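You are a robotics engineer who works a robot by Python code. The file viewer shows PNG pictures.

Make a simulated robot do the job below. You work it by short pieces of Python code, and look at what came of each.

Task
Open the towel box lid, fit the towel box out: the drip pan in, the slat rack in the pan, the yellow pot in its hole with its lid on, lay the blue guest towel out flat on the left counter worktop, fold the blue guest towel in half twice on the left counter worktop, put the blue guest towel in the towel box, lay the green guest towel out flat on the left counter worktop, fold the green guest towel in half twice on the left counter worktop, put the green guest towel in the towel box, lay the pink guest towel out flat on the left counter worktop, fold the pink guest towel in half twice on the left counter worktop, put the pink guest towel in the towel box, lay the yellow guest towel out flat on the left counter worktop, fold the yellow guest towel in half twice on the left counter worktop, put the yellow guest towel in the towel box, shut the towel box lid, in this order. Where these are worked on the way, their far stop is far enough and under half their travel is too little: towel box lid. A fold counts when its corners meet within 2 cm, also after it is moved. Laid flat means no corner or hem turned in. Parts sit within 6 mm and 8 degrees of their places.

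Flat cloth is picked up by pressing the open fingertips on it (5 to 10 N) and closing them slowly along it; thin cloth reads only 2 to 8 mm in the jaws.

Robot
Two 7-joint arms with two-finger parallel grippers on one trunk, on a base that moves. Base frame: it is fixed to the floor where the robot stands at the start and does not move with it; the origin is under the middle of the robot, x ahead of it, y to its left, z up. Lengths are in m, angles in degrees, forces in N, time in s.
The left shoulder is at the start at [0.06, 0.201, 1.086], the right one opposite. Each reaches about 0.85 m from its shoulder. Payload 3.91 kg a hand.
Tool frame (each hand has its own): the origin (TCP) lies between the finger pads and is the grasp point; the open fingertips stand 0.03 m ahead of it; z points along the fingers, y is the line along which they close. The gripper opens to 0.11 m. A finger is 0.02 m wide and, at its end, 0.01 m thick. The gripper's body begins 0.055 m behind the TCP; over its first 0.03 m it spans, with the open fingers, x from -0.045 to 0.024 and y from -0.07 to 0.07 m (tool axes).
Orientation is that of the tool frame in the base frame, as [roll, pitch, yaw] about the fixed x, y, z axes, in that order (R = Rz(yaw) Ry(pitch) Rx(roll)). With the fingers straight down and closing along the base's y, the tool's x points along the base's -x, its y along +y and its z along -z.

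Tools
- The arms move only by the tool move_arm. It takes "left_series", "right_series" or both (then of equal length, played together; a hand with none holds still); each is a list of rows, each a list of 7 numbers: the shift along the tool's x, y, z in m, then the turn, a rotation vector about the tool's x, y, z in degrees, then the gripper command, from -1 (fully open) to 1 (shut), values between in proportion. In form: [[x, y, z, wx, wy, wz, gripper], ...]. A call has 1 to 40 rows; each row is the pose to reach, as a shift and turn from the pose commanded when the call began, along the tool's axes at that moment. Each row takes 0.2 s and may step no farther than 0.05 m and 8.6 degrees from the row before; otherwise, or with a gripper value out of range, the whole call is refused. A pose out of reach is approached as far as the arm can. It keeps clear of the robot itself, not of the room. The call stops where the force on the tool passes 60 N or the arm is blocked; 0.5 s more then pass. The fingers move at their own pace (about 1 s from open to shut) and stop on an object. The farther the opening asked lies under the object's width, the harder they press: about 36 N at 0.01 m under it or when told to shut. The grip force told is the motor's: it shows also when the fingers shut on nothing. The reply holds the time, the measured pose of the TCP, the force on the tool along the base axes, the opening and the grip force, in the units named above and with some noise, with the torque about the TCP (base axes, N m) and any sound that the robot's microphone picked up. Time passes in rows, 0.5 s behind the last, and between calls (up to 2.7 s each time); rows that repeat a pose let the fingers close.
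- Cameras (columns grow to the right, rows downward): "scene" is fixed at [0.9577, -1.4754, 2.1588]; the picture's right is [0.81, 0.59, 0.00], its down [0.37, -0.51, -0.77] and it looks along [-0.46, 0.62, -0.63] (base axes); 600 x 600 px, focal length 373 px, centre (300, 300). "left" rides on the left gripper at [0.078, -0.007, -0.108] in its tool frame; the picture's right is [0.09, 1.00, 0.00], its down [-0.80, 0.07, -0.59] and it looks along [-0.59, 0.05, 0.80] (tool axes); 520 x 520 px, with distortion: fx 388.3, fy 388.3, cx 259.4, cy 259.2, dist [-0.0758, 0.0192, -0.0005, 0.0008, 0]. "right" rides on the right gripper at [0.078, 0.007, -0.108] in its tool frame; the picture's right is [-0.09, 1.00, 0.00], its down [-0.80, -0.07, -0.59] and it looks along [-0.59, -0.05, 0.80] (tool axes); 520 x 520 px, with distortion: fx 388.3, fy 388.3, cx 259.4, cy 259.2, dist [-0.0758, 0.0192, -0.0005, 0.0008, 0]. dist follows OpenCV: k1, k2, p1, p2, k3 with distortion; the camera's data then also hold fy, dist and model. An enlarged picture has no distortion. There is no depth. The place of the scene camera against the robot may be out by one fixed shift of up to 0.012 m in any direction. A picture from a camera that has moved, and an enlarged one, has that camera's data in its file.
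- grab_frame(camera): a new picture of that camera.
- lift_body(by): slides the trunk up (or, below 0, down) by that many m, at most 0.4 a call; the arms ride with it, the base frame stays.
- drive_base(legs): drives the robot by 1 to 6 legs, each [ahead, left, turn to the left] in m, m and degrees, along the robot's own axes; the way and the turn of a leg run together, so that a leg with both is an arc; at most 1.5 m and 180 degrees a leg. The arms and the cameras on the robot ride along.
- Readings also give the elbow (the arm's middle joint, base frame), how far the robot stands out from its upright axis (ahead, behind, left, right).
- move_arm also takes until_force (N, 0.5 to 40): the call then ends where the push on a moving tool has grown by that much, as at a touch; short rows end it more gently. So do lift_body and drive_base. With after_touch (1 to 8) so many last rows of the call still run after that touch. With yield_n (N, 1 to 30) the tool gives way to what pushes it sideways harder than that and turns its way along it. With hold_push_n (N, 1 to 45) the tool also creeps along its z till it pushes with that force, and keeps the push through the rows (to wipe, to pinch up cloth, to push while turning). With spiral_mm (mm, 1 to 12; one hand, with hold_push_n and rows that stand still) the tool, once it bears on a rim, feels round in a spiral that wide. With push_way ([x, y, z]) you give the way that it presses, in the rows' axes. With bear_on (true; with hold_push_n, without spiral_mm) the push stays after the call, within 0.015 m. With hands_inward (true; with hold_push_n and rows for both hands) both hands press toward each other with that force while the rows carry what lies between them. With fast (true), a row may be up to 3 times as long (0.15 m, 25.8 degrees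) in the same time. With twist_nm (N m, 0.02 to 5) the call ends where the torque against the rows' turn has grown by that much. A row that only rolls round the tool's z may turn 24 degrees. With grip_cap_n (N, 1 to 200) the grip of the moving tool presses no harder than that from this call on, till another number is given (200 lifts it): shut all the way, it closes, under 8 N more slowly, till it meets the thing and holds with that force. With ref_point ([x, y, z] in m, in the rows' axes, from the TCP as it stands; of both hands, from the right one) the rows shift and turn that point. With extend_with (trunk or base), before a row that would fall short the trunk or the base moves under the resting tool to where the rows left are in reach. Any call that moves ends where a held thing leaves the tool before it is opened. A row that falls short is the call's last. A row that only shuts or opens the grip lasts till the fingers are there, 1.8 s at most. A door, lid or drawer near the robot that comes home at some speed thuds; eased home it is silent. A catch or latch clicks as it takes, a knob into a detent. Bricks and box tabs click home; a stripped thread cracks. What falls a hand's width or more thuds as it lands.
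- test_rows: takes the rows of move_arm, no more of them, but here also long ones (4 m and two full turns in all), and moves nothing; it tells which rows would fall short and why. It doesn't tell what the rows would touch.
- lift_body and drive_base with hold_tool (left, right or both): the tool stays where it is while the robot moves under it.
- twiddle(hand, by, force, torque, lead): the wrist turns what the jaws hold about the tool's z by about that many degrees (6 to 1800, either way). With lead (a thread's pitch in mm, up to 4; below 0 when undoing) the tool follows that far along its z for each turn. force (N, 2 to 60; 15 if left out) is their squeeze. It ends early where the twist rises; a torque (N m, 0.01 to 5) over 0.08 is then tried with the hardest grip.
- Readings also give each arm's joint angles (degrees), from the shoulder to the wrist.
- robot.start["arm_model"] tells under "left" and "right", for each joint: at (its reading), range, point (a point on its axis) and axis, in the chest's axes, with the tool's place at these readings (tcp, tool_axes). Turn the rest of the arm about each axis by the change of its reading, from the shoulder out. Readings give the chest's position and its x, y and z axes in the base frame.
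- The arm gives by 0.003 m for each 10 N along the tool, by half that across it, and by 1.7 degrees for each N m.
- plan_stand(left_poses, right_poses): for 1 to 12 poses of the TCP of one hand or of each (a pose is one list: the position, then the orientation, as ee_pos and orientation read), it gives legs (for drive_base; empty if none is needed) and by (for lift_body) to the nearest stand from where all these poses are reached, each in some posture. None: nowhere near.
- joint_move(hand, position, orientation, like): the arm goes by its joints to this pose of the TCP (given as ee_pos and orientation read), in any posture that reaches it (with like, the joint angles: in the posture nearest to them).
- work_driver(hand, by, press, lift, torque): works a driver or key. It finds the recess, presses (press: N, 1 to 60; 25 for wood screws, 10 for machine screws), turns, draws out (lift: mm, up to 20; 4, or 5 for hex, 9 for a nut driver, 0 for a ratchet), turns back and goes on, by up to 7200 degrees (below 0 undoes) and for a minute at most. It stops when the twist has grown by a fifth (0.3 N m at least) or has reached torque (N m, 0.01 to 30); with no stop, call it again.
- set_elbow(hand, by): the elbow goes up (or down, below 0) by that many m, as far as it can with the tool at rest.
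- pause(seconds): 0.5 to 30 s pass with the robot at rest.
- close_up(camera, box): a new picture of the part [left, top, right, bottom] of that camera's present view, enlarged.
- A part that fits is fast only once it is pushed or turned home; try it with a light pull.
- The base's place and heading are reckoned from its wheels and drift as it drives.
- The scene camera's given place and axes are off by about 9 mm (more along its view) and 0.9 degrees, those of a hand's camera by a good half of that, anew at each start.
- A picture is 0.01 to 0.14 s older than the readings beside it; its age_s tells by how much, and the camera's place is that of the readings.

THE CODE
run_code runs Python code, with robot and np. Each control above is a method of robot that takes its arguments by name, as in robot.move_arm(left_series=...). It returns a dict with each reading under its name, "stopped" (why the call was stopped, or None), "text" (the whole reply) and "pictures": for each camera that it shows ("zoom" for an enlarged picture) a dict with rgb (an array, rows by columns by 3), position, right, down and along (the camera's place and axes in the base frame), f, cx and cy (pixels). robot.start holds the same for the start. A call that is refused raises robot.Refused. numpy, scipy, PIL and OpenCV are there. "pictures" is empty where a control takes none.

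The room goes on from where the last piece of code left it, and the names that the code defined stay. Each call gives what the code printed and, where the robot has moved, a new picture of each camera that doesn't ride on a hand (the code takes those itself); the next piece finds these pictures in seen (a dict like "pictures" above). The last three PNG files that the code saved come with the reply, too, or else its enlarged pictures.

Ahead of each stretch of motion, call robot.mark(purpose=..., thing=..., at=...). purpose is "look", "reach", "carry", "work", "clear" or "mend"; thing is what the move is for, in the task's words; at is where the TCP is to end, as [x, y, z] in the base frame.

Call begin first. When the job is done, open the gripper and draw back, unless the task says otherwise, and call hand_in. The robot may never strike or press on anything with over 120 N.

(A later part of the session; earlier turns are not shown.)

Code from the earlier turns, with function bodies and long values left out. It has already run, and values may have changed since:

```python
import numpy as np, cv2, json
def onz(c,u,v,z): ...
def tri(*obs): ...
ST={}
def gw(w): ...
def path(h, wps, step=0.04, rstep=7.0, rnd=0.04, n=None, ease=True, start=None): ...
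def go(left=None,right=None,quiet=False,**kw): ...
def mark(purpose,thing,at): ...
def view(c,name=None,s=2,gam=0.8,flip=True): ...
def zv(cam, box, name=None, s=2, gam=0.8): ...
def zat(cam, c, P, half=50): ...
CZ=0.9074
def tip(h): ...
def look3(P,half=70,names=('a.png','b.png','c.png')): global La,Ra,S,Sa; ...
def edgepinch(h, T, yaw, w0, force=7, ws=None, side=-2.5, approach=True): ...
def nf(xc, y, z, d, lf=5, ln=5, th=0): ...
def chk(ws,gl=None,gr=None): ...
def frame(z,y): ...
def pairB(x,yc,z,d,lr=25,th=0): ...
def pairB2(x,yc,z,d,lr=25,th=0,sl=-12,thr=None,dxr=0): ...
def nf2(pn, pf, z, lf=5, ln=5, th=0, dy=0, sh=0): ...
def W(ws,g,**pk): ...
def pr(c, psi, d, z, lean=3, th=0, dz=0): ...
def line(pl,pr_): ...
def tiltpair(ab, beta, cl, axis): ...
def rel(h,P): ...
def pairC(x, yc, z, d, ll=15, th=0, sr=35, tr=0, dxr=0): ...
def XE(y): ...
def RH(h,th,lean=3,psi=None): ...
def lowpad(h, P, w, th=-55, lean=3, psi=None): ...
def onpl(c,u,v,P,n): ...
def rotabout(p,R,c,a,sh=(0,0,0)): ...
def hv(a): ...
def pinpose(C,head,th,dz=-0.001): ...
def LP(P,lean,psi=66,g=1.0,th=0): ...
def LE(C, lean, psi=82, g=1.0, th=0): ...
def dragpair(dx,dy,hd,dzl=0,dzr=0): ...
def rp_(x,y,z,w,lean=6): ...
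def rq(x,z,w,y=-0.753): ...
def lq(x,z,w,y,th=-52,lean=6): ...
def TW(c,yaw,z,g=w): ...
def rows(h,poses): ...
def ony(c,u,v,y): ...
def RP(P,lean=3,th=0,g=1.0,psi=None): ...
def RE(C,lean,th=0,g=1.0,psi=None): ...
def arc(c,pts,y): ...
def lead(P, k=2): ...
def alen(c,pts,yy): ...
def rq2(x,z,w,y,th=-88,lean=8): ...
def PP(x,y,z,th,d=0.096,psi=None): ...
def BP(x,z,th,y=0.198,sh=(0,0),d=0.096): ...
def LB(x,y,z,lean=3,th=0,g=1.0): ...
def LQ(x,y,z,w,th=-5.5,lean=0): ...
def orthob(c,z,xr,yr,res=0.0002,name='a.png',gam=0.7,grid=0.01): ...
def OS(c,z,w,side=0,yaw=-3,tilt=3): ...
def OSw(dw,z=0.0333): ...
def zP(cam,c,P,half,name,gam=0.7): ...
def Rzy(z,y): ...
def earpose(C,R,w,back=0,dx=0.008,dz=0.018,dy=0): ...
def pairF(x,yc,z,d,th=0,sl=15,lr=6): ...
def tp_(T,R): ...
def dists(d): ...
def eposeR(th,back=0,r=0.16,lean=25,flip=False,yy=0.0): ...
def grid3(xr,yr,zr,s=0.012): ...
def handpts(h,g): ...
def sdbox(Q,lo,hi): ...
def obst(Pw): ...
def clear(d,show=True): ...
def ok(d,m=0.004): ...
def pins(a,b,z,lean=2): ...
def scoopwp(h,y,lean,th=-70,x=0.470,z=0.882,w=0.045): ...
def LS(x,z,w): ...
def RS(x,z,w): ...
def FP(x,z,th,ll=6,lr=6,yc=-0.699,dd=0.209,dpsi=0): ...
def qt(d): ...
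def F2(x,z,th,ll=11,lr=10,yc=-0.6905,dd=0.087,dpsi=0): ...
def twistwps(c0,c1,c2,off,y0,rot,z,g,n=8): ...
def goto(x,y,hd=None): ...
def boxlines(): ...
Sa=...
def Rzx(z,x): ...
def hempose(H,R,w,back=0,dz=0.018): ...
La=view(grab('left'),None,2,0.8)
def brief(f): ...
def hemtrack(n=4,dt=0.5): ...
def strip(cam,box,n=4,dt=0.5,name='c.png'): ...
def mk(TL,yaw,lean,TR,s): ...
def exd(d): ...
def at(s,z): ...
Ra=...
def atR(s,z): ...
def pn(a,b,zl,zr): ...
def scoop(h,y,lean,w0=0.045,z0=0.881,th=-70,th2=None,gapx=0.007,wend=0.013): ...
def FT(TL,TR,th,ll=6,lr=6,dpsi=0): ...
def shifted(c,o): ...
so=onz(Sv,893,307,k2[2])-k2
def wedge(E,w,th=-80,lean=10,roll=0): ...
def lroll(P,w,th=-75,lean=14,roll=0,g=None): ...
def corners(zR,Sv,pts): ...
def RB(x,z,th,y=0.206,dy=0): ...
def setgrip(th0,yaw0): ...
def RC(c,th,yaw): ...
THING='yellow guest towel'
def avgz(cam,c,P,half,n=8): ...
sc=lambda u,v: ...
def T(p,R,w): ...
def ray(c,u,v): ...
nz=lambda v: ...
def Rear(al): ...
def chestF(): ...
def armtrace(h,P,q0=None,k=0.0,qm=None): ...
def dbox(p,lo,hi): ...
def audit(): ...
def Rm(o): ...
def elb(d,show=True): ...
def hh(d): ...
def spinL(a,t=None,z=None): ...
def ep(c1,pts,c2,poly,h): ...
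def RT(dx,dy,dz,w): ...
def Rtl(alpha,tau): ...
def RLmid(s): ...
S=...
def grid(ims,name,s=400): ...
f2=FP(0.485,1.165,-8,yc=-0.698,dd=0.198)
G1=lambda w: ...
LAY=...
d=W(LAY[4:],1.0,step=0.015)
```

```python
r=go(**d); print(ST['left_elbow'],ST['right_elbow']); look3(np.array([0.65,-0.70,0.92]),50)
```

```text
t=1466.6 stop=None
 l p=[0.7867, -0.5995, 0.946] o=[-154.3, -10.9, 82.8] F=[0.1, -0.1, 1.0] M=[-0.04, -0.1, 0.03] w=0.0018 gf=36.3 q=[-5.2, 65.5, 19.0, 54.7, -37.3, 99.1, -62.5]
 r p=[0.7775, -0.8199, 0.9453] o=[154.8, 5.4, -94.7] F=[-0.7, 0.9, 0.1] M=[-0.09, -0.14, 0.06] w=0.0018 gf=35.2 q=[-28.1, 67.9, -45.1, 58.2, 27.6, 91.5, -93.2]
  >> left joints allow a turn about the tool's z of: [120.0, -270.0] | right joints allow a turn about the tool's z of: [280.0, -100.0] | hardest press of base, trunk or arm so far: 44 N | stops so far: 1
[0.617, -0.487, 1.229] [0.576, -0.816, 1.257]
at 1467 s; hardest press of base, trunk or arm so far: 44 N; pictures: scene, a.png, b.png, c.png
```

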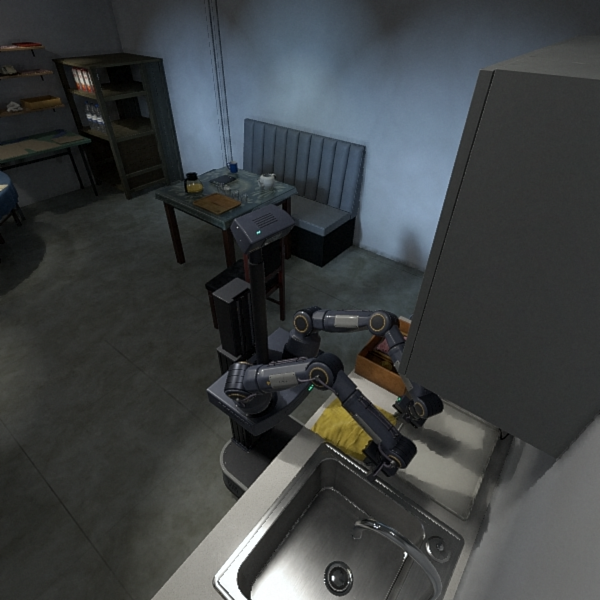

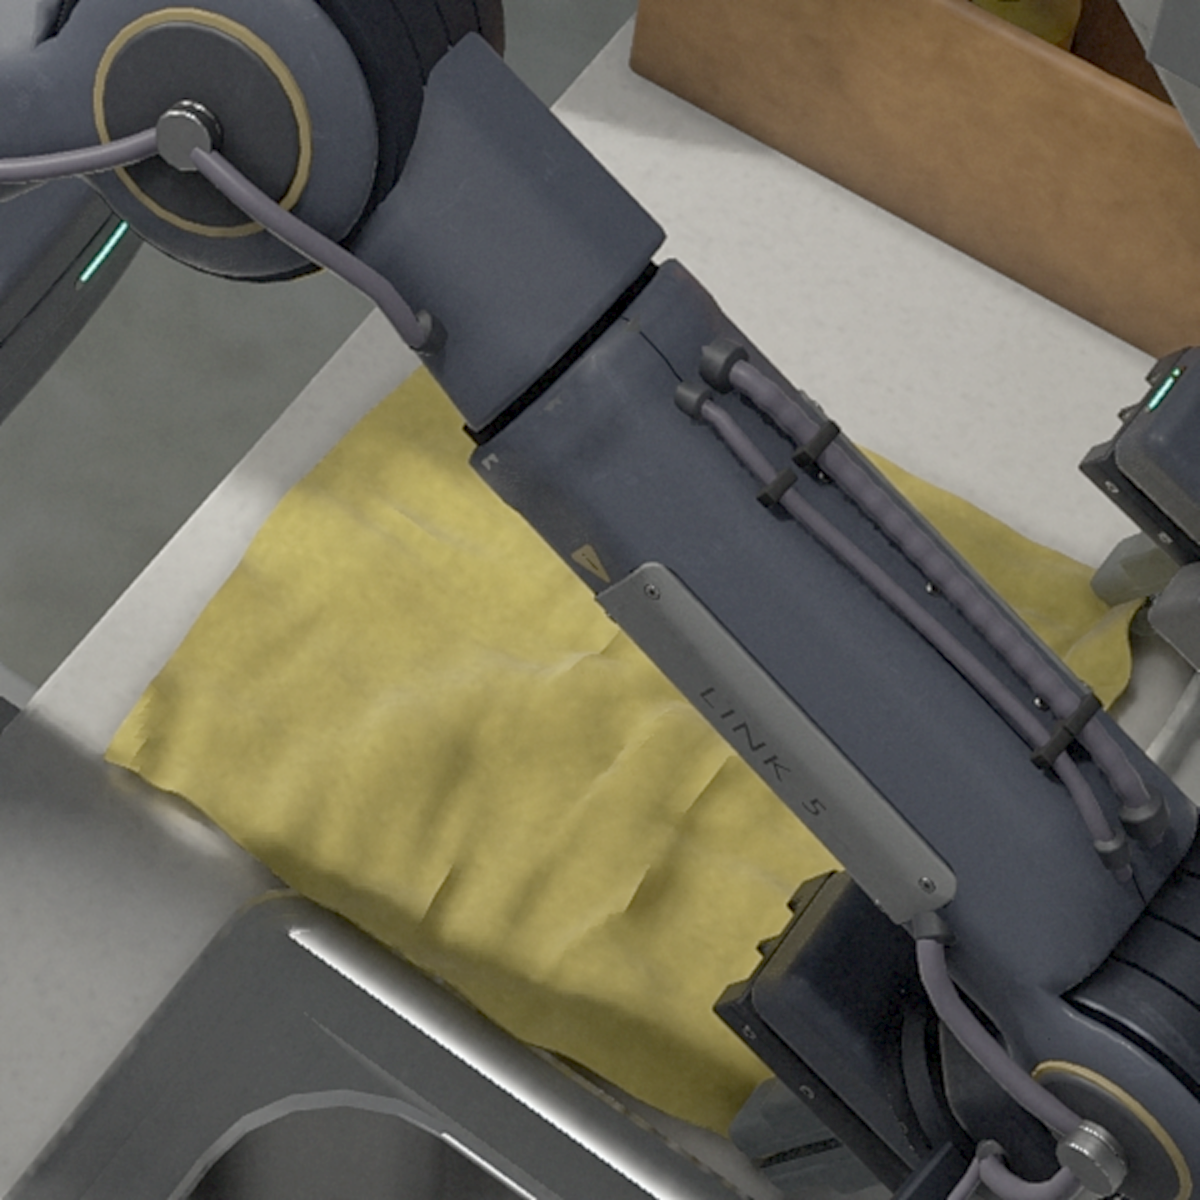

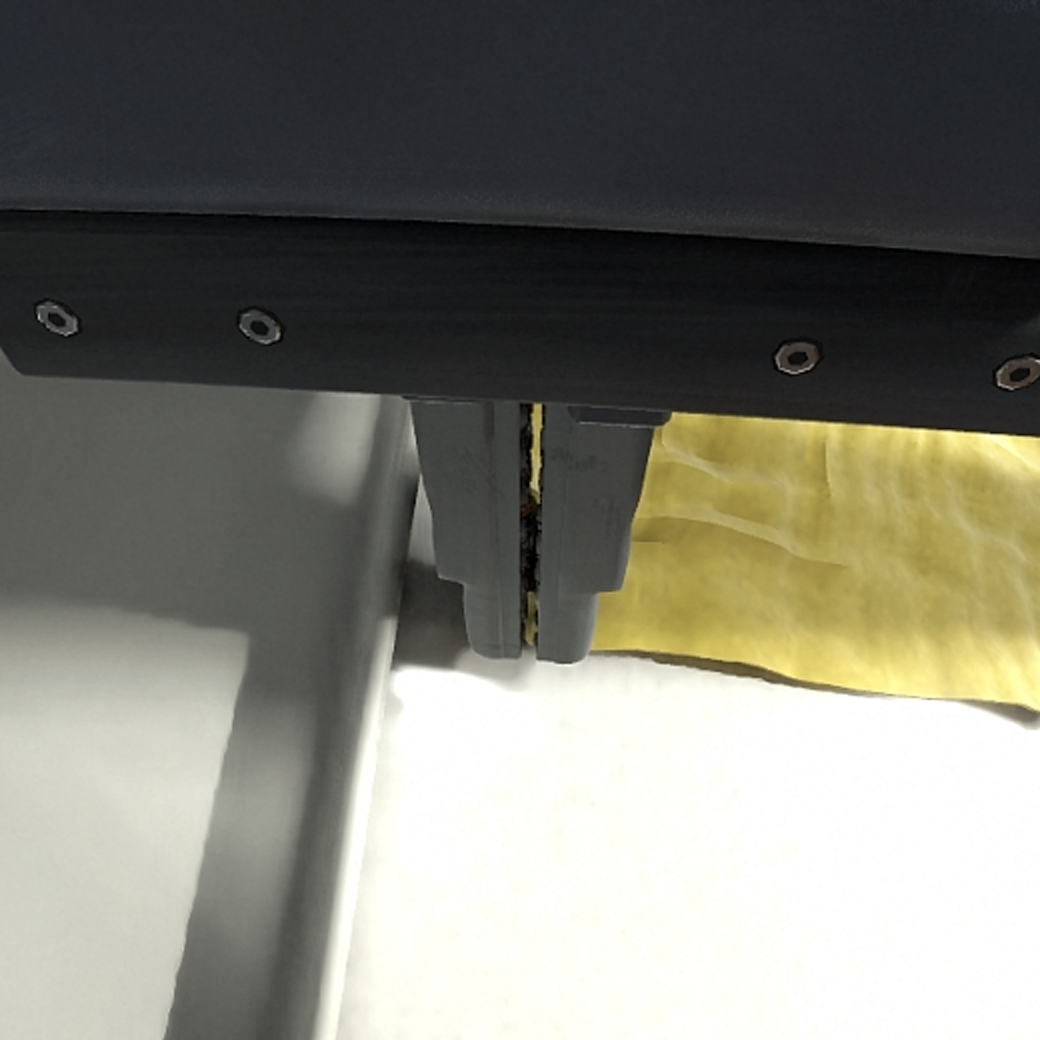

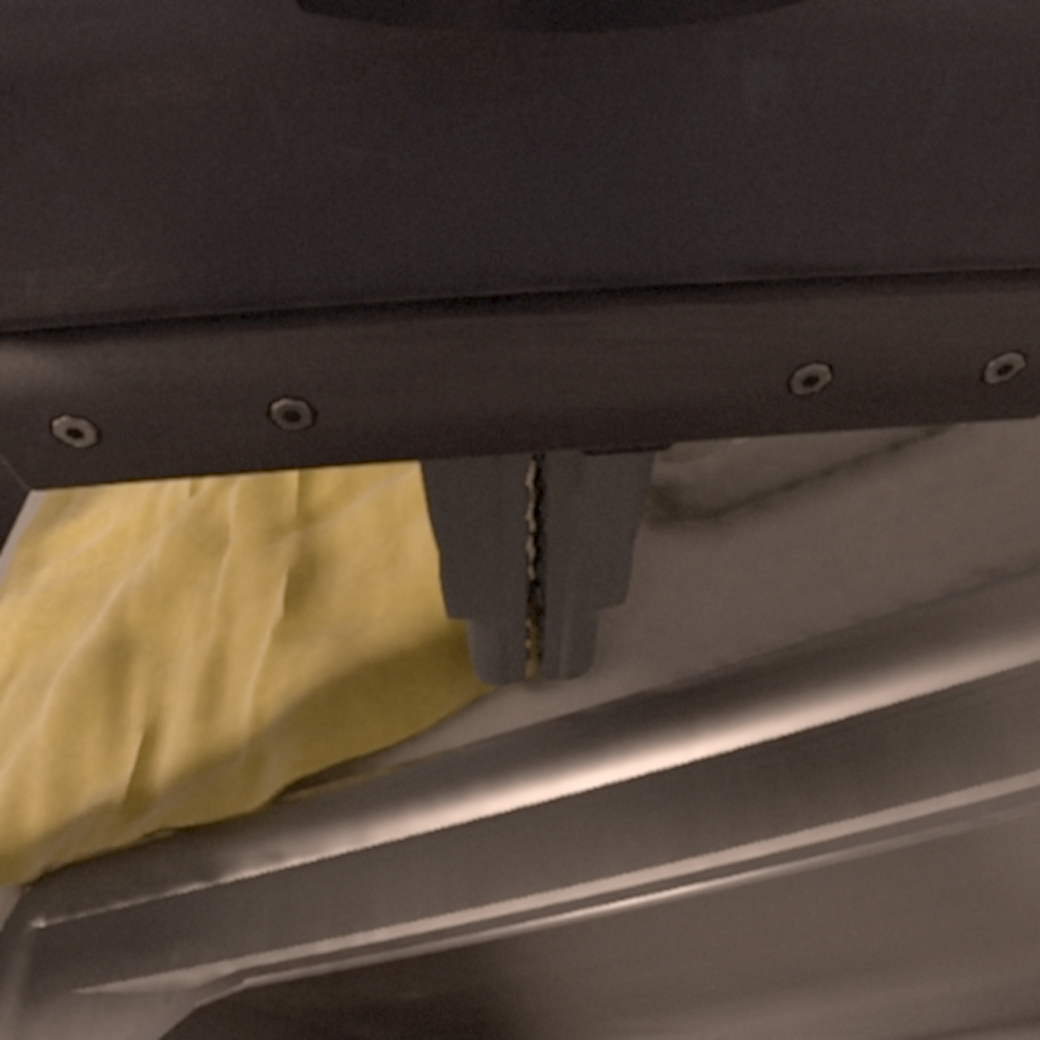

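```python
kw_=dict(ll=-12,yc=-0.696,dd=0.225)
f0=FP(0.772,0.9215,25,**kw_); g_=gw(0.026)
d0=dict(left=[(*f0[0],g_)]*3,right=[(*f0[1],g_)]*3)
ups=[FP(0.779,0.945,22,**kw_),FP(0.772,0.985,10,**kw_),FP(0.755,1.015,0,**kw_)]
d1=W([f0]+ups,g_,step=0.014)
d=dict(left=d0['left']+d1['left'],right=d0['right']+d1['right']); print(len(d['left']))
mark('clear',THING,ups[-1][0][0])
if ok(d) and elb(d):
    r=go(**d); look3(np.array([0.66,-0.70,0.92]),50)
```

```text
13
clearance mm: l body-lid 19 (row 7), l fingers-counter 2 (row 0), l fingers-tray 1 (row 0), r fingers-counter 3 (row 0), r fingers-tray 9 (row 0)
every row is in reach
left arm clear 15 mm (lid, row 0) q end [-17.  39.   6.  81. -34.  76. -55.] elbow [array([ 0.53, -0.45,  1.34]), array([ 0.52, -0.47,  1.35])]
right arm clear 171 mm (counter, row 0) q end [-24.  36. -12.  84.  -7.  65. -73.] elbow [array([ 0.46, -0.82,  1.37]), array([ 0.48, -0.93,  1.37])]
t=1469.9 stop=None
 l p=[0.7578, -0.598, 1.0444] o=[179.9, -12.0, 87.9] F=[0.4, 0.0, 0.9] M=[-0.04, 0.05, 0.03] w=0.0259 gf=0.1 q=[-8.2, 40.0, 20.5, 81.9, -42.4, 80.0, -49.0]
 r p=[0.7489, -0.8199, 1.0446] o=[-179.9, 6.1, -92.2] F=[-0.2, 0.8, -0.2] M=[-0.1, 0.0, 0.0] w=0.0259 gf=0.1 q=[-48.4, 45.2, -53.6, 84.7, 22.8, 67.1, -94.9]
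  >> left joints allow a turn about the tool's z of: [130.0, -290.0] | right joints allow a turn about the tool's z of: [290.0, -110.0] | hardest press of base, trunk or arm so far: 44 N | stops so far: 1
at 1470 s; hardest press of base, trunk or arm so far: 44 N; pictures: scene, a.png, b.png, c.png
```

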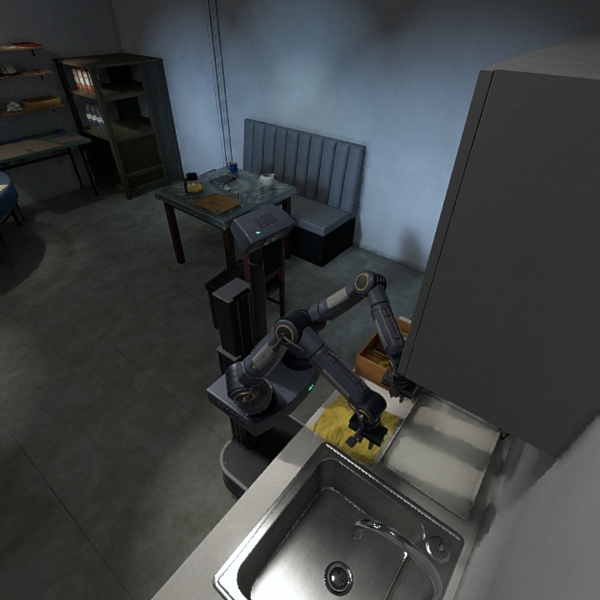

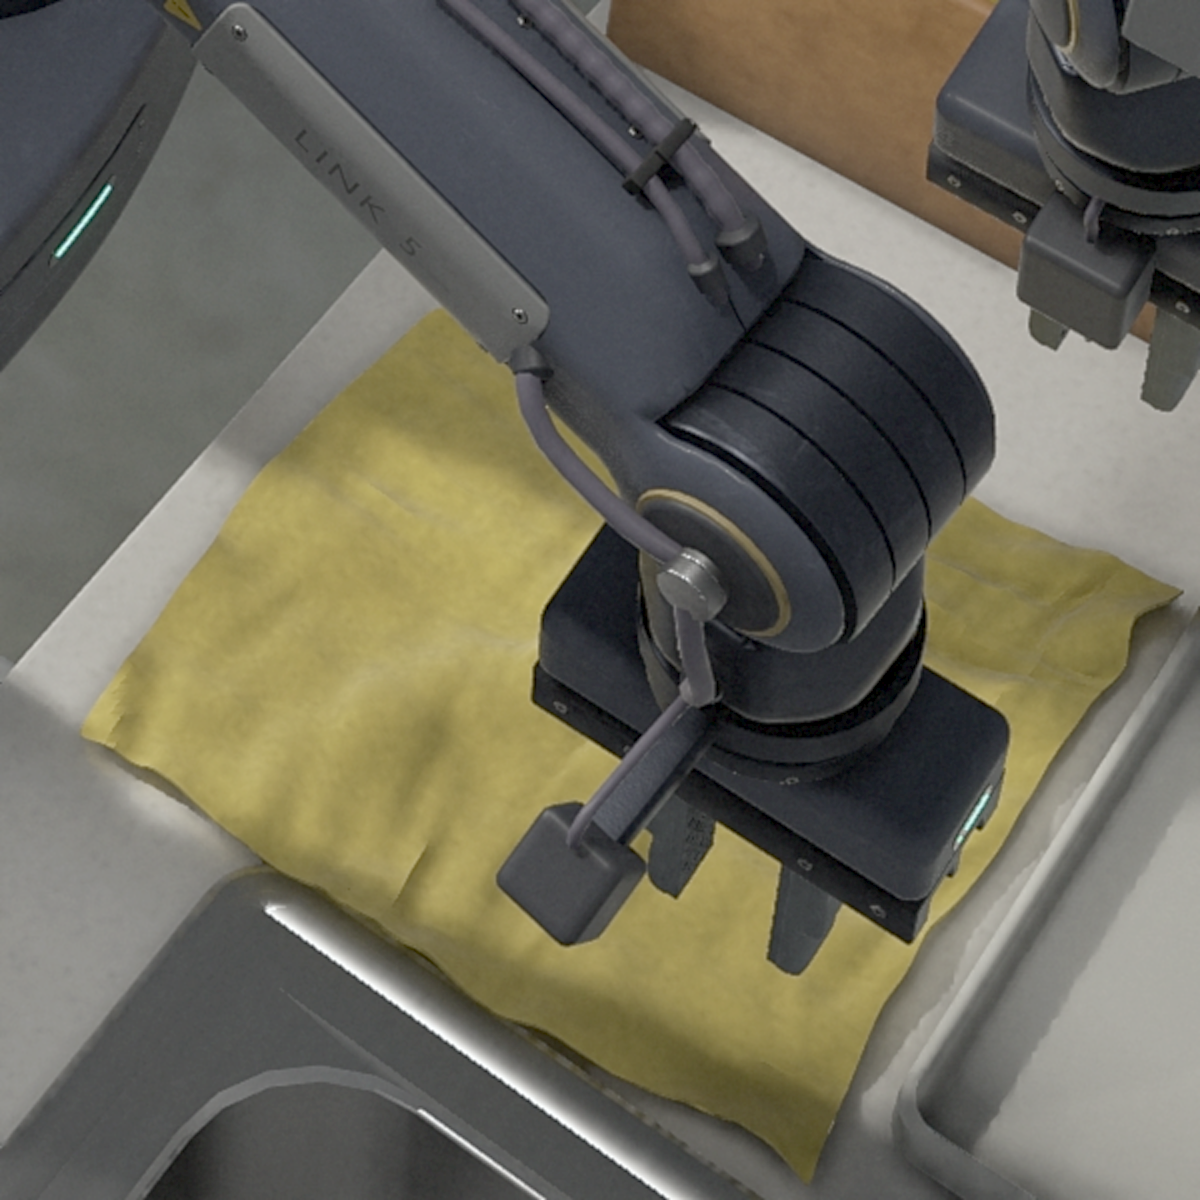

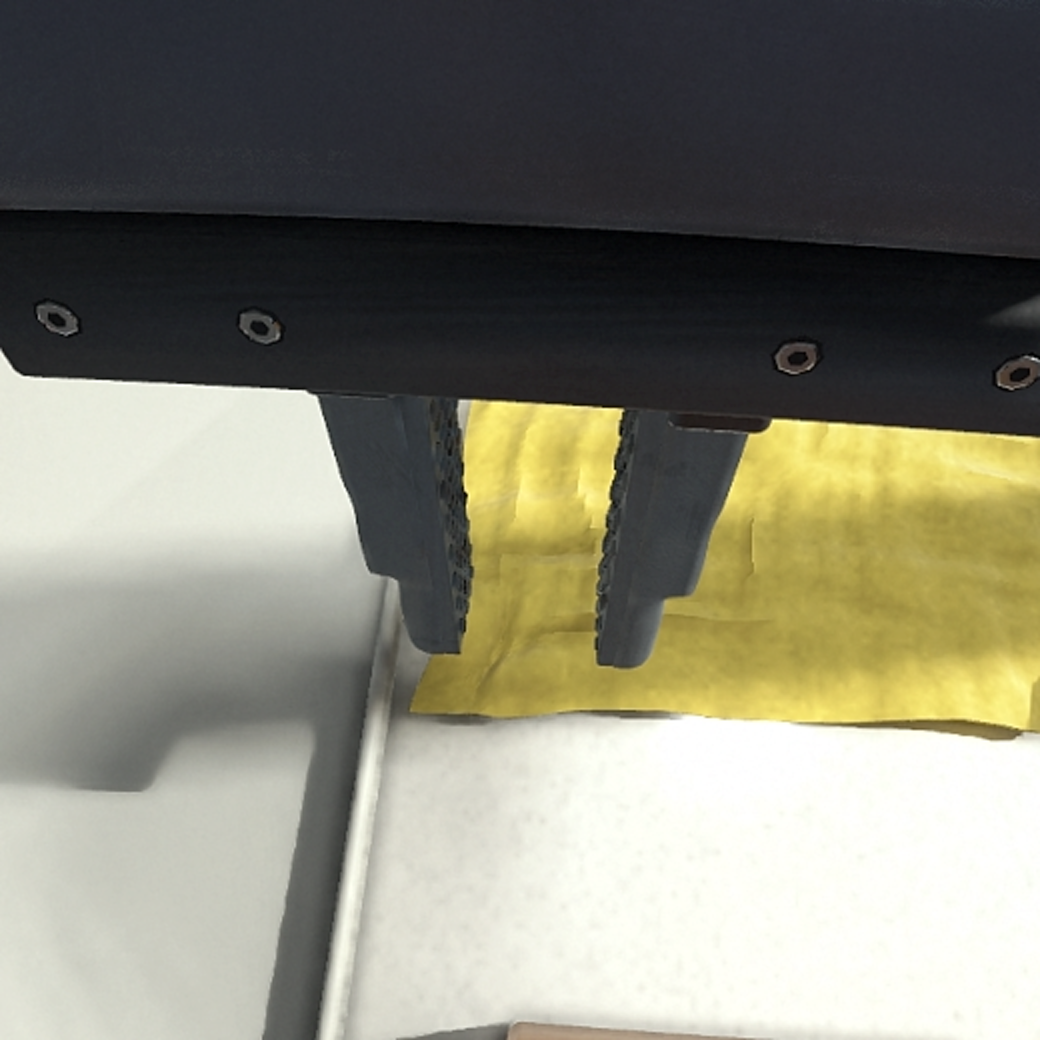

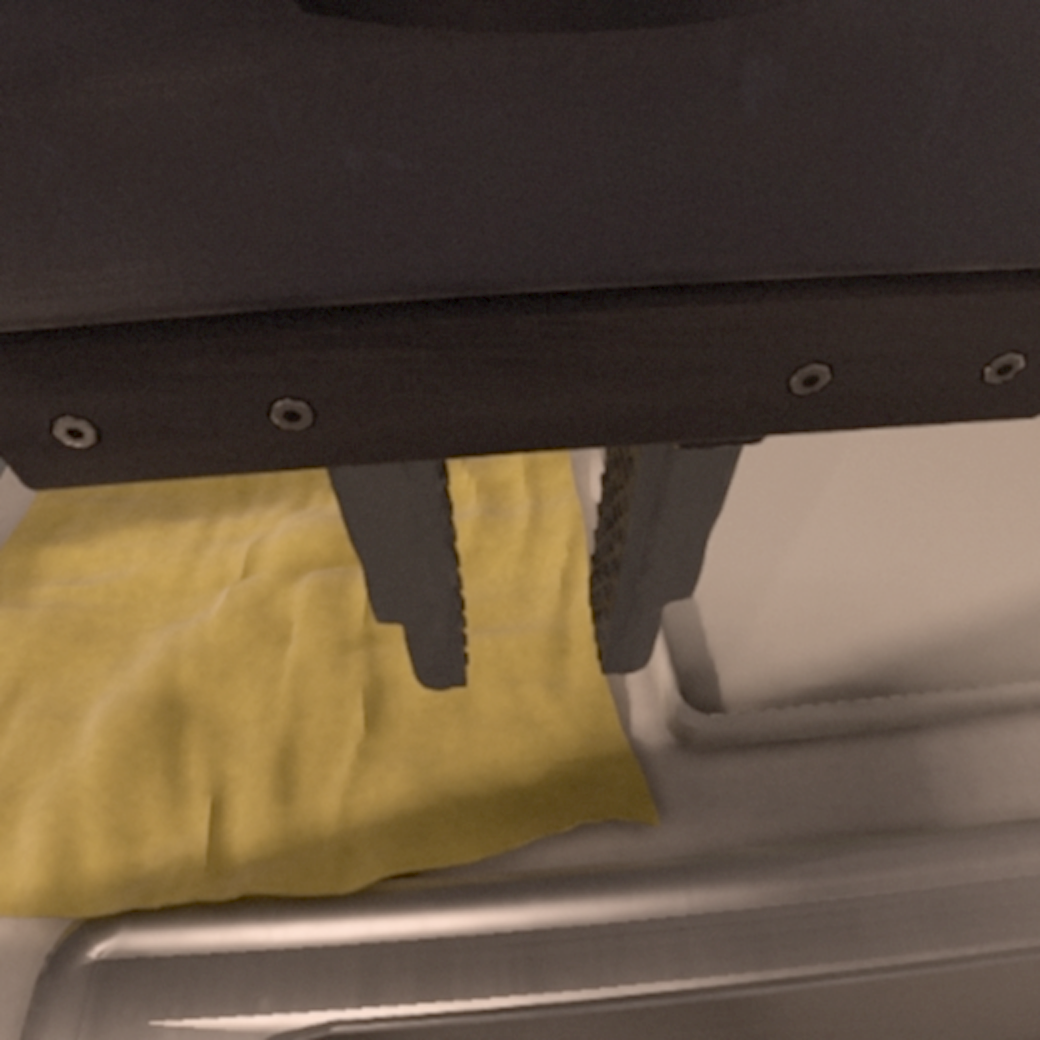

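```python
mark('reach',THING,[0.57,-0.62,1.045])
goto(0.06,-0.72); look3(np.array([0.66,-0.70,0.92]),50)
```

```text
t=1471.8 stop=None
 l p=[0.5705, -0.6192, 1.0446] o=[179.9, -12.0, 87.8] F=[0.3, 0.0, 0.9] M=[-0.04, 0.02, 0.02] w=0.0259 gf=0.1 q=[-8.2, 40.0, 20.5, 81.9, -42.4, 80.0, -49.0]
 r p=[0.5622, -0.8404, 1.0446] o=[179.9, 6.1, -92.2] F=[-0.1, 0.5, -0.2] M=[-0.06, 0.02, 0.01] w=0.0259 gf=0.0 q=[-48.3, 45.4, -53.5, 84.4, 22.9, 67.4, -94.8]
  >> hardest press of base, trunk or arm so far: 44 N | stops so far: 1
[0.0552, -0.7167, -1.8] [0.57, 0.29, 0.34, 0.3] [0.0589, -0.7183, 1.0864]
at 1472 s; hardest press of base, trunk or arm so far: 44 N; pictures: scene, a.png, b.png, c.png
```

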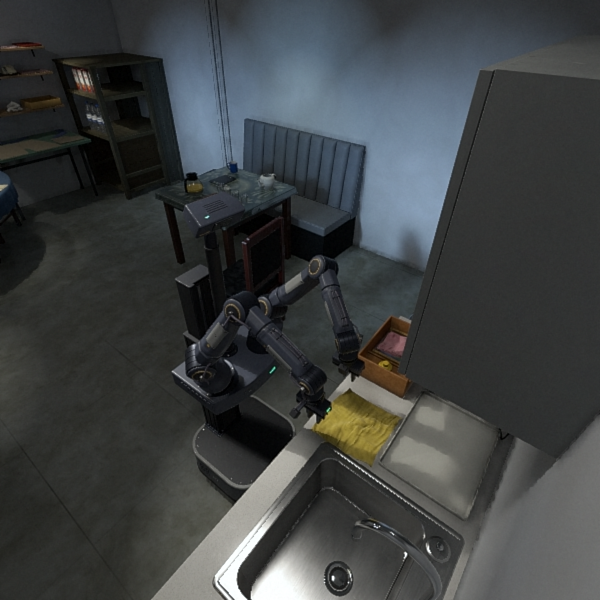

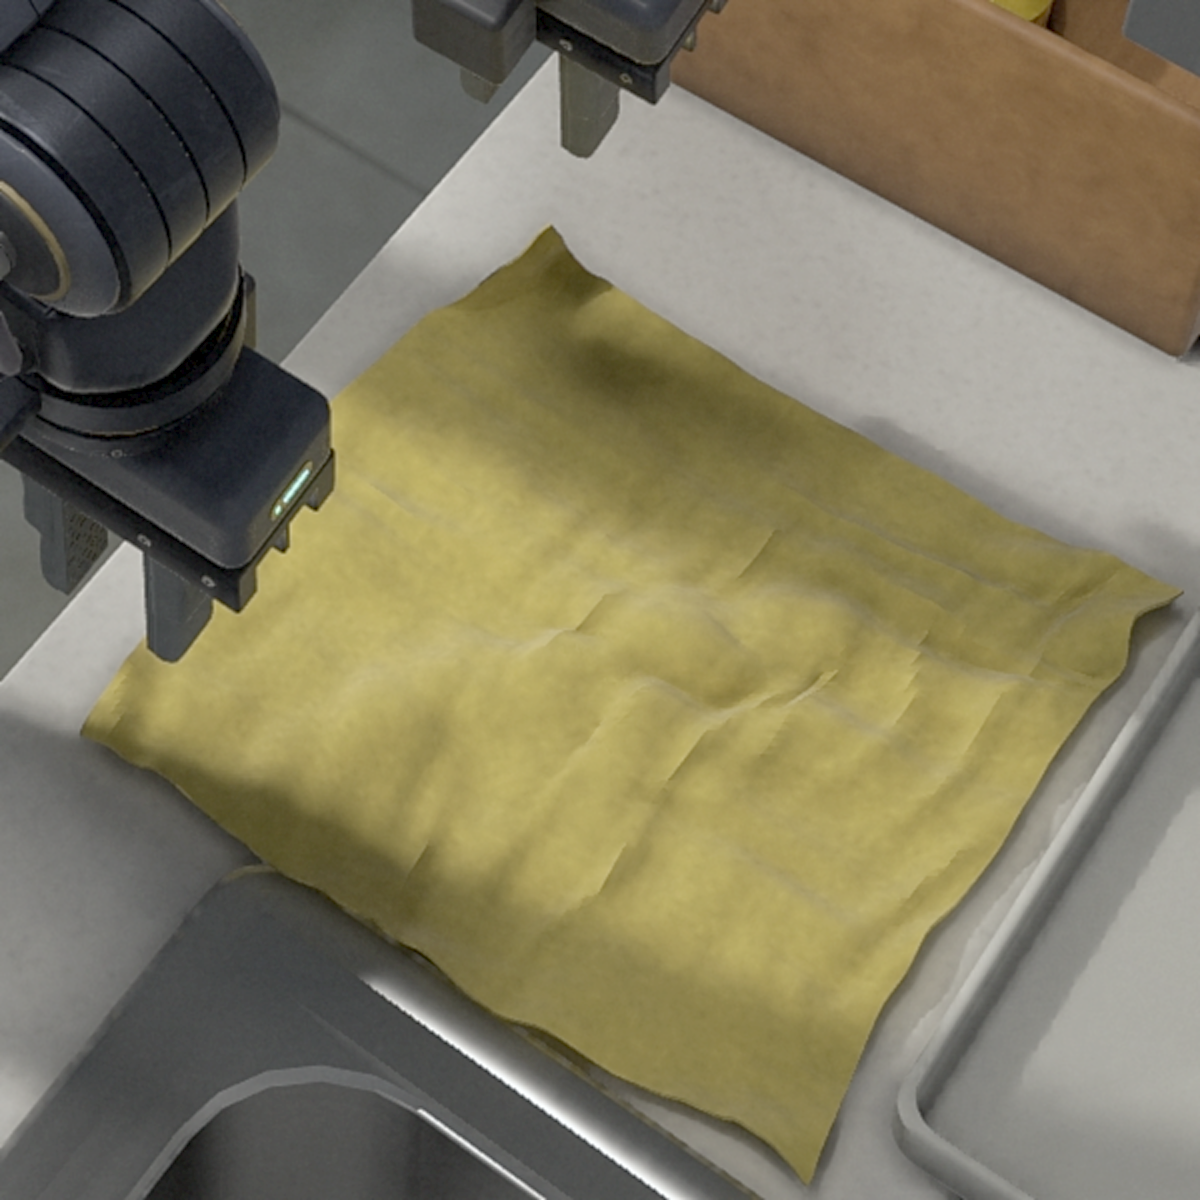

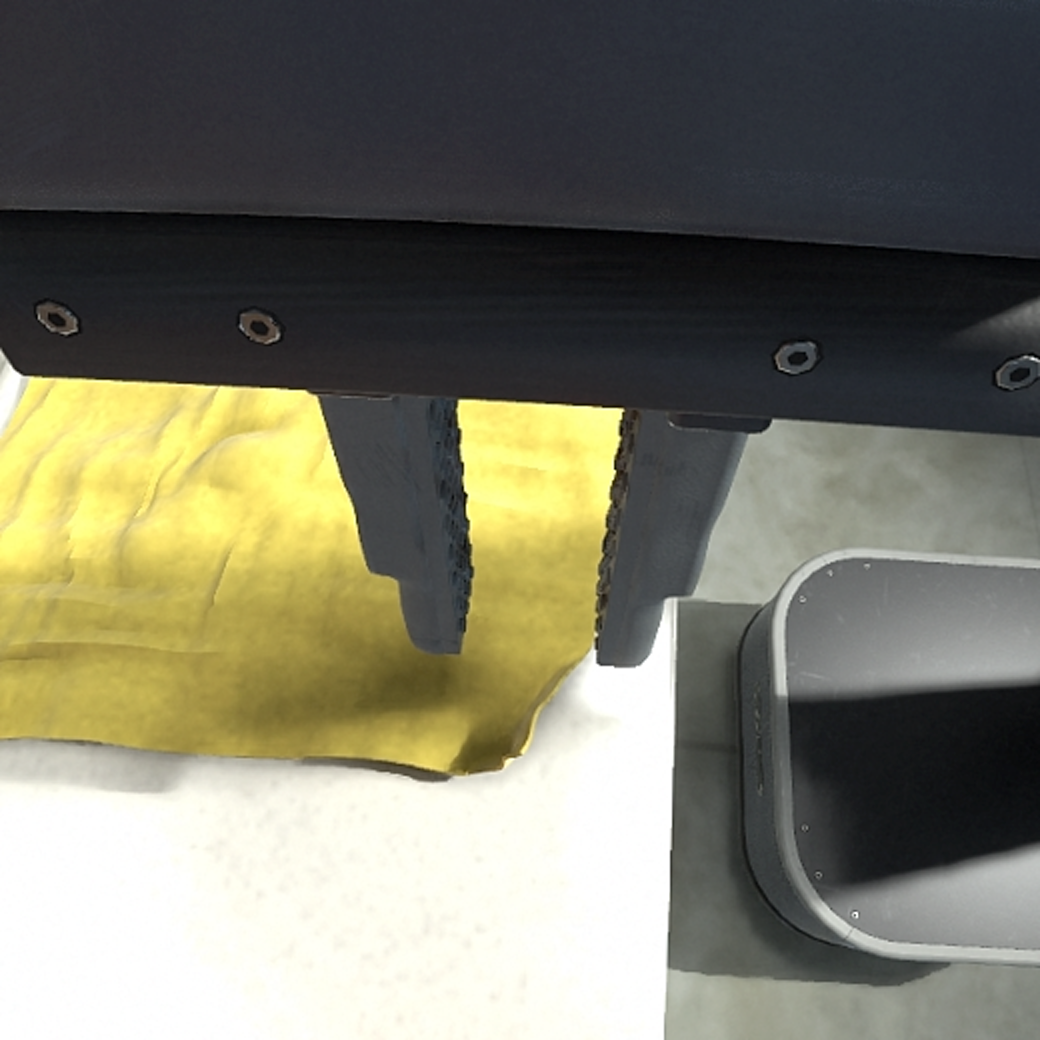

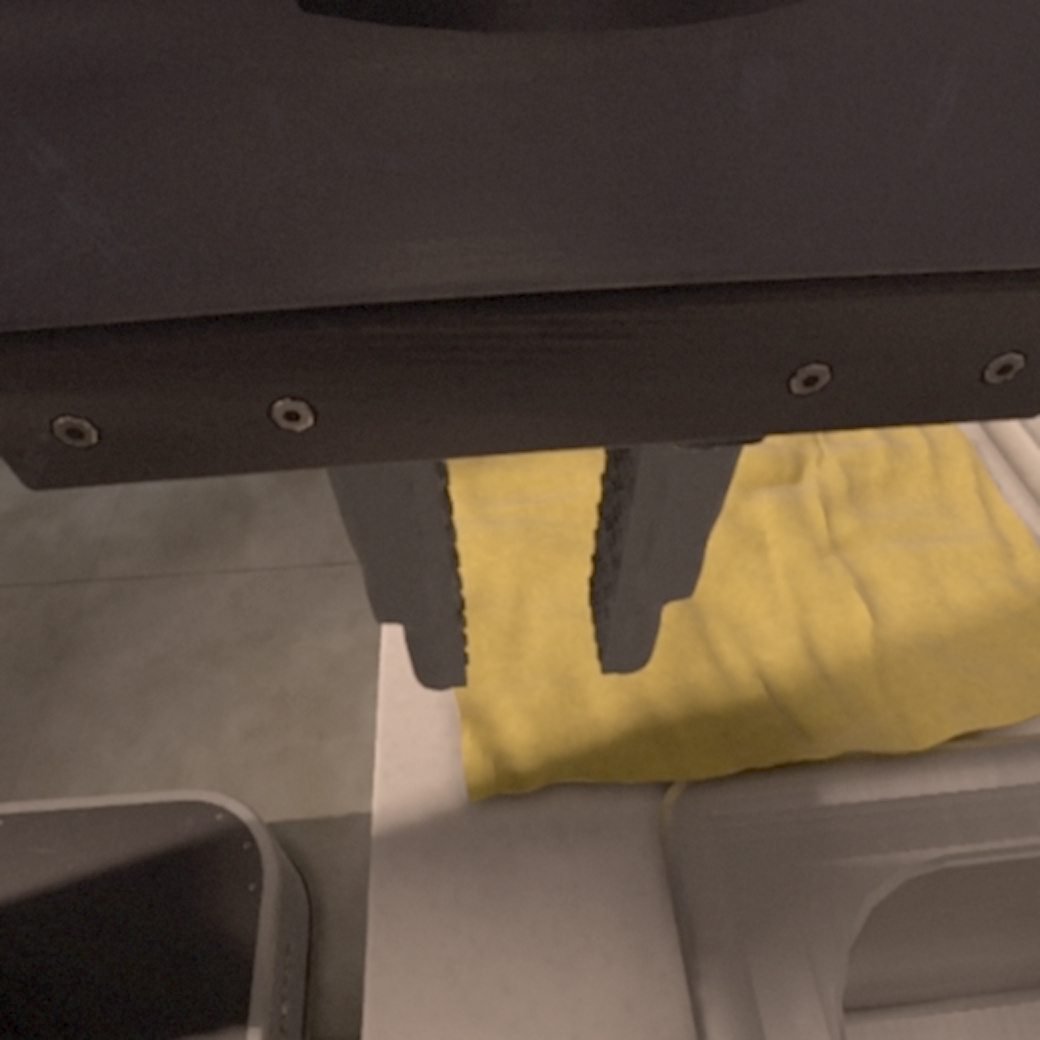

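```python
zL=zv('left',(400,620,620,840),'b.png',2,0.9)
zR=zv('right',(410,680,590,860),'c.png',2,0.8)
Sb=view(zat('scene',S,np.array([0.575,-0.59,0.92]),18),'a.png',2,0.8,flip=False)
Ss=shifted(Sa,so)
for n,uv in (('farL',(1183,593)),('farR',(808,1184)),('nearR',(81,732)),('nearL',(553,225))): print(n,np.round(onz(Ss,*uv,CZ+0.003),4))
```

```text
farL [ 0.798  -0.5832  0.9104]
farR [ 0.792  -0.8236  0.9104]
nearR [ 0.5458 -0.8299  0.9104]
nearL [ 0.5658 -0.5783  0.9104]
at 1472 s; hardest press of base, trunk or arm so far: 44 N; pictures: b.png, c.png, a.png
```

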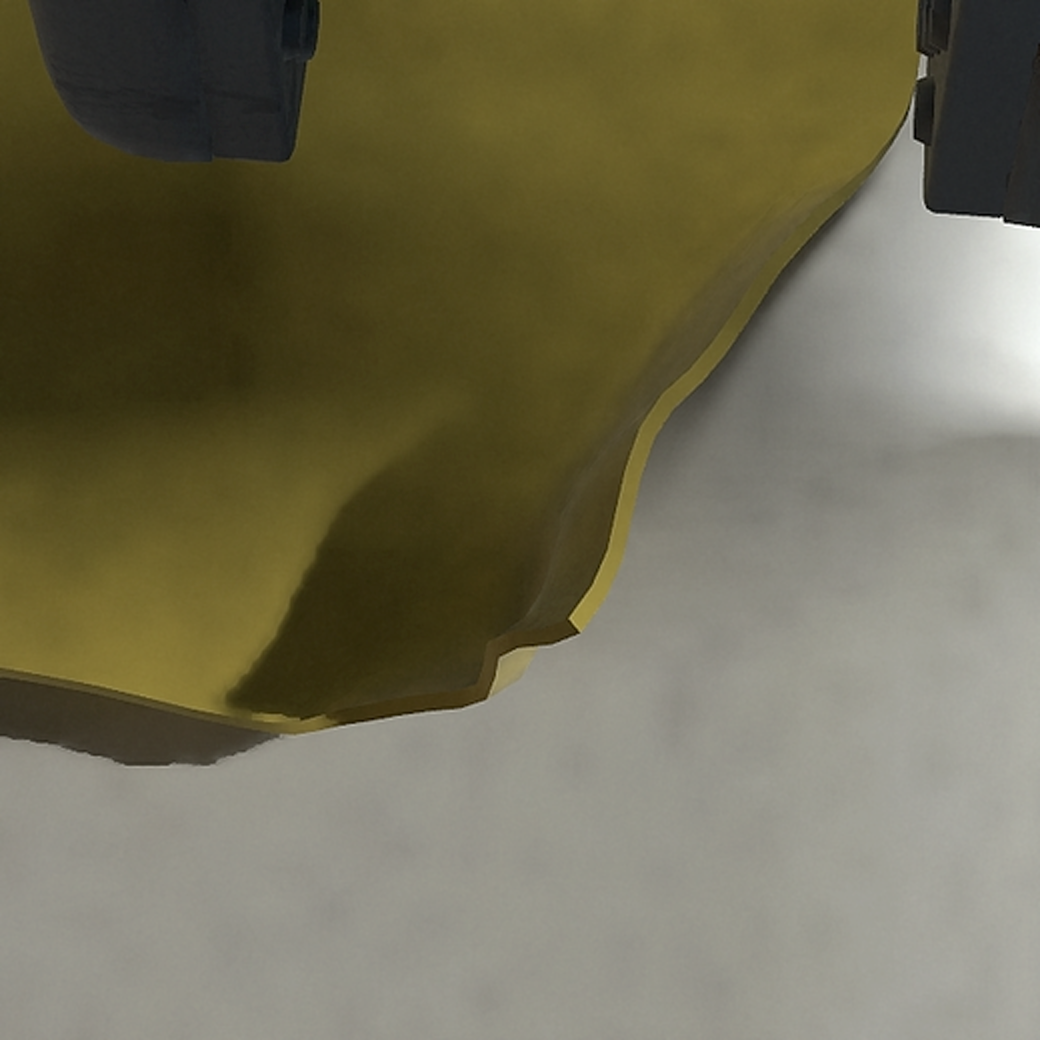

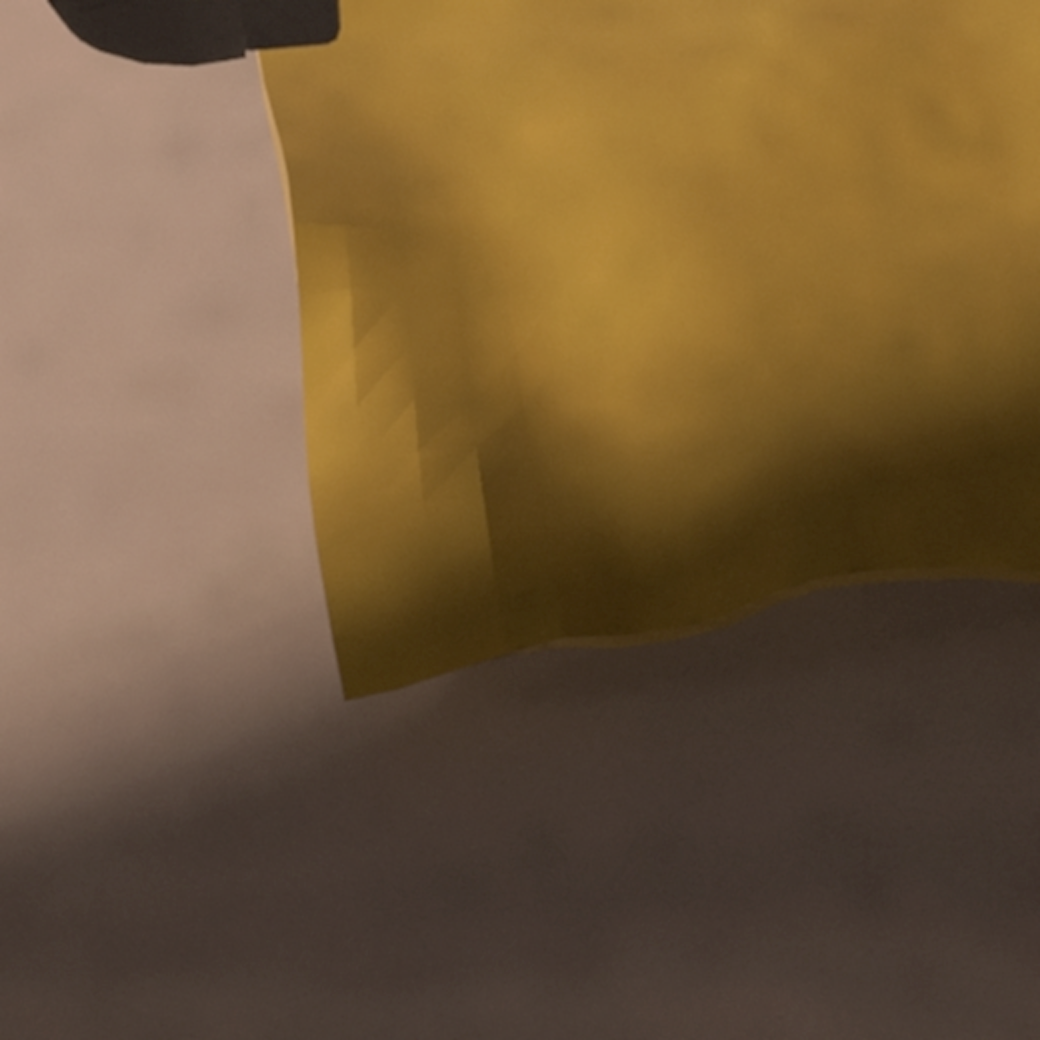

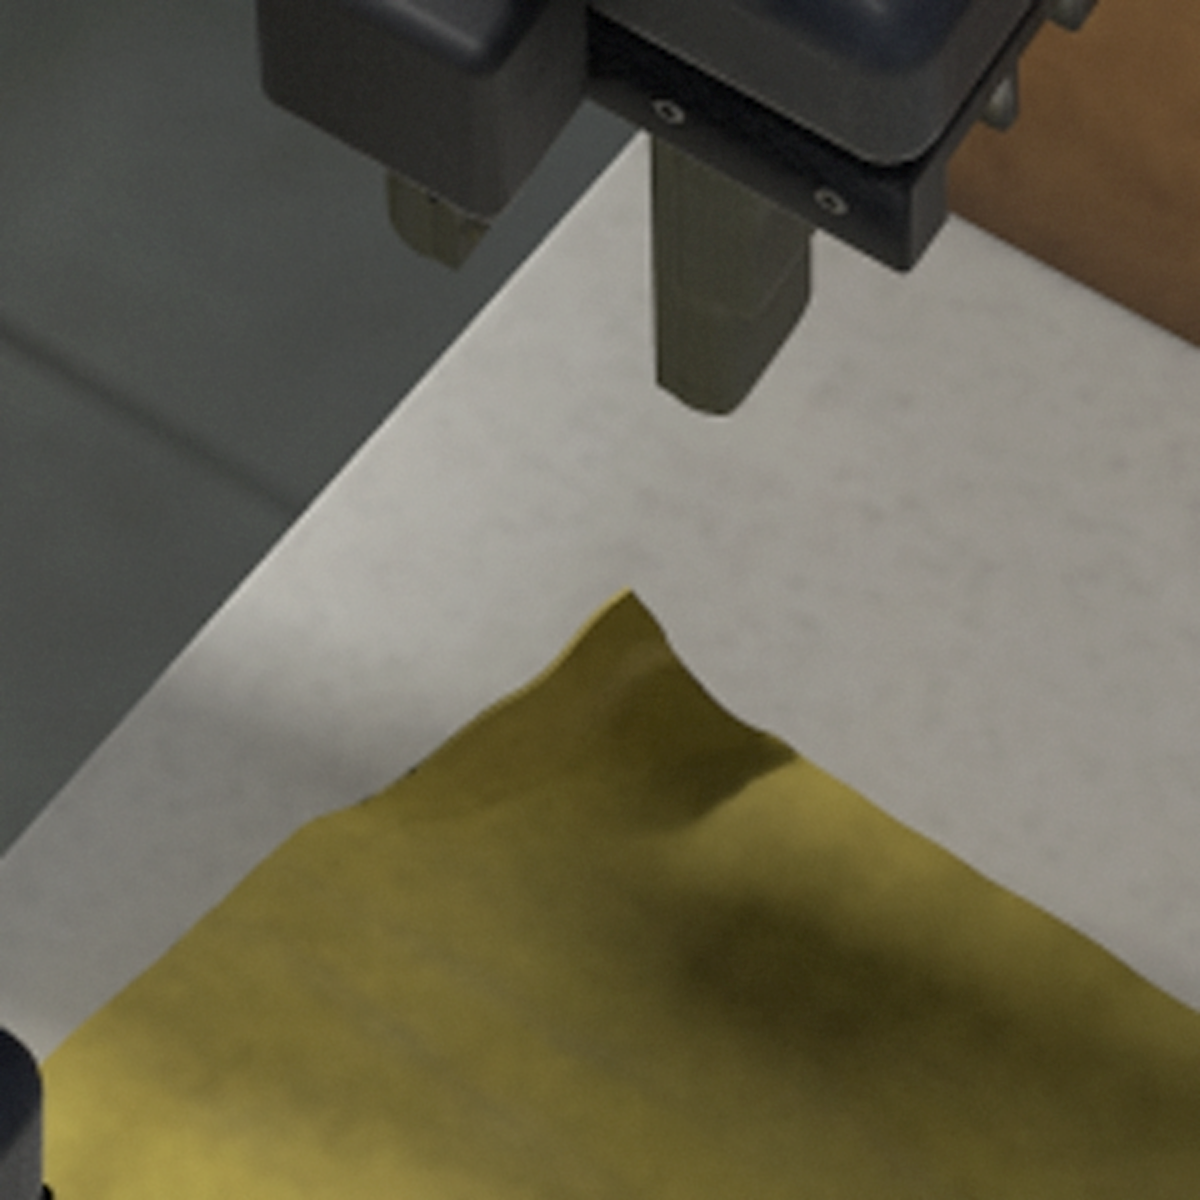

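```python
Sbs=shifted(Sb,so)
print('tip',tri((zL,575,627),(Sbs,631,592)))
for n,uv in (('lefthem',(290,728)),('nearhem',(900,125))): print(n,np.round(onz(zL,*uv,CZ+0.003),4))
H1=ep(zL,[(612,570),(645,435),(700,370),(770,275),(850,195)],Sbs,[(631,592),(590,622),(550,670),(490,712),(415,772),(360,803),(305,825),(200,925)],'left')
H2=ep(zL,[(495,650),(487,695),(400,710),(310,725)],Sbs,[(631,592),(665,635),(690,680),(735,718),(795,752),(880,812)],'left')
print('nearR',onz(zR,345,698,CZ+0.003),'so check',onz(Ss,81,732,CZ+0.003))
for y in (-0.60,-0.80): print(XE(y))
print(onz(Ra,368,900,CZ),onz(La,668,900,CZ))
```

```text
tip (array([ 0.5736, -0.5968,  0.9359]), [0.0001, 0.0001])
lefthem [ 0.5935 -0.5926  0.9104]
nearhem [ 0.5522 -0.6366  0.9104]
(612, 570) [ 0.5716 -0.6006  0.934 ] [-4.8  0.2 82.1]
(645, 435) [ 0.5699 -0.6097  0.9309] [-14.3  -1.2  83.2]
(700, 370) [ 0.5663 -0.6149  0.9267] [-20.5  -4.5  86.2]
(770, 275) [ 0.5618 -0.6228  0.9208] [-29.5  -8.8  90.2]
(850, 195) [ 0.556  -0.6301  0.9147] [-38.2 -14.3  94.6]
(495, 650) [ 0.5789 -0.596   0.9298] [-0.8  7.2 87.2]
(487, 695) [ 0.5795 -0.5938  0.9245] [ 0.2  7.8 92.8]
(400, 710) [ 0.5855 -0.5932  0.9191] [-0.1 13.7 98.3]
(310, 725) [ 0.5915 -0.5922  0.9168] [  0.6  19.7 100.8]
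nearR [ 0.5438 -0.825   0.9104] so check [ 0.5458 -0.8299  0.9104]
0.5270199999999999
0.51862
[ 0.5114 -0.8507  0.9074] [ 0.5271 -0.5581  0.9074]
at 1472 s; hardest press of base, trunk or arm so far: 44 N; pictures: none, as the robot has not moved
```

```python
print(np.round(LP([0.6,-0.6,0.92],0,130)[1],2))
ps=128
A1=[LP([0.592,-0.624,0.975],-4,108),LP([0.603,-0.636,0.93],0,ps),LP([0.601,-0.634,0.9135],0,ps)]
P=path('left',A1,step=0.02,rnd=0.01)
A2=[LP([0.588,-0.621,0.9128],0,ps),LP([0.567,-0.600,0.9122],0,ps)]
P+=path('left',A2,step=0.008,start=P[-1][:2]) if False else [LP([0.601+(0.566-0.601)*s,-0.634+(-0.599+0.634)*s,0.9130-0.0008*s],0,ps) for s in np.linspace(0,1,7)[1:]]
P+=[LP([0.566,-0.599,0.9103],0,ps)]*2
d=dict(left=P); mark('work',THING,P[-1][0]); print(len(P))
if ok(d,0.0) and elb(d) and hh(d):
    r=go(**d); print(tip('left')); look3(np.array([0.575,-0.60,0.92]),22)
```

```text
[[-0.64  0.77  0.  ]
 [ 0.77  0.64  0.  ]
 [ 0.    0.   -1.  ]]
17
clearance mm: l fingers-counter 3 (row 15)
every row is in reach
left arm clear 109 mm (box, row 16) q end [-10.  42.   0.  92. -25.  53. -23.] elbow [array([ 0.36, -0.45,  1.32]), array([ 0.35, -0.48,  1.34])]
hands apart 95 mm (row 0)
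t=1475.3 stop=None
 l p=[0.5665, -0.5988, 0.9417] o=[179.9, 0.1, 128.1] F=[0.9, -0.4, 3.6] M=[-0.02, 0.02, 0.02] w=0.0000 gf=27.6 q=[-1.7, 42.4, 12.6, 92.2, -34.8, 55.6, -16.1]
  >> left joints allow a turn about the tool's z of: [170.0, -260.0] | hardest press of base, trunk or arm so far: 44 N | stops so far: 1
[ 0.5666 -0.5988  0.9117]
at 1475 s; hardest press of base, trunk or arm so far: 44 N; pictures: scene, a.png, b.png, c.png
```

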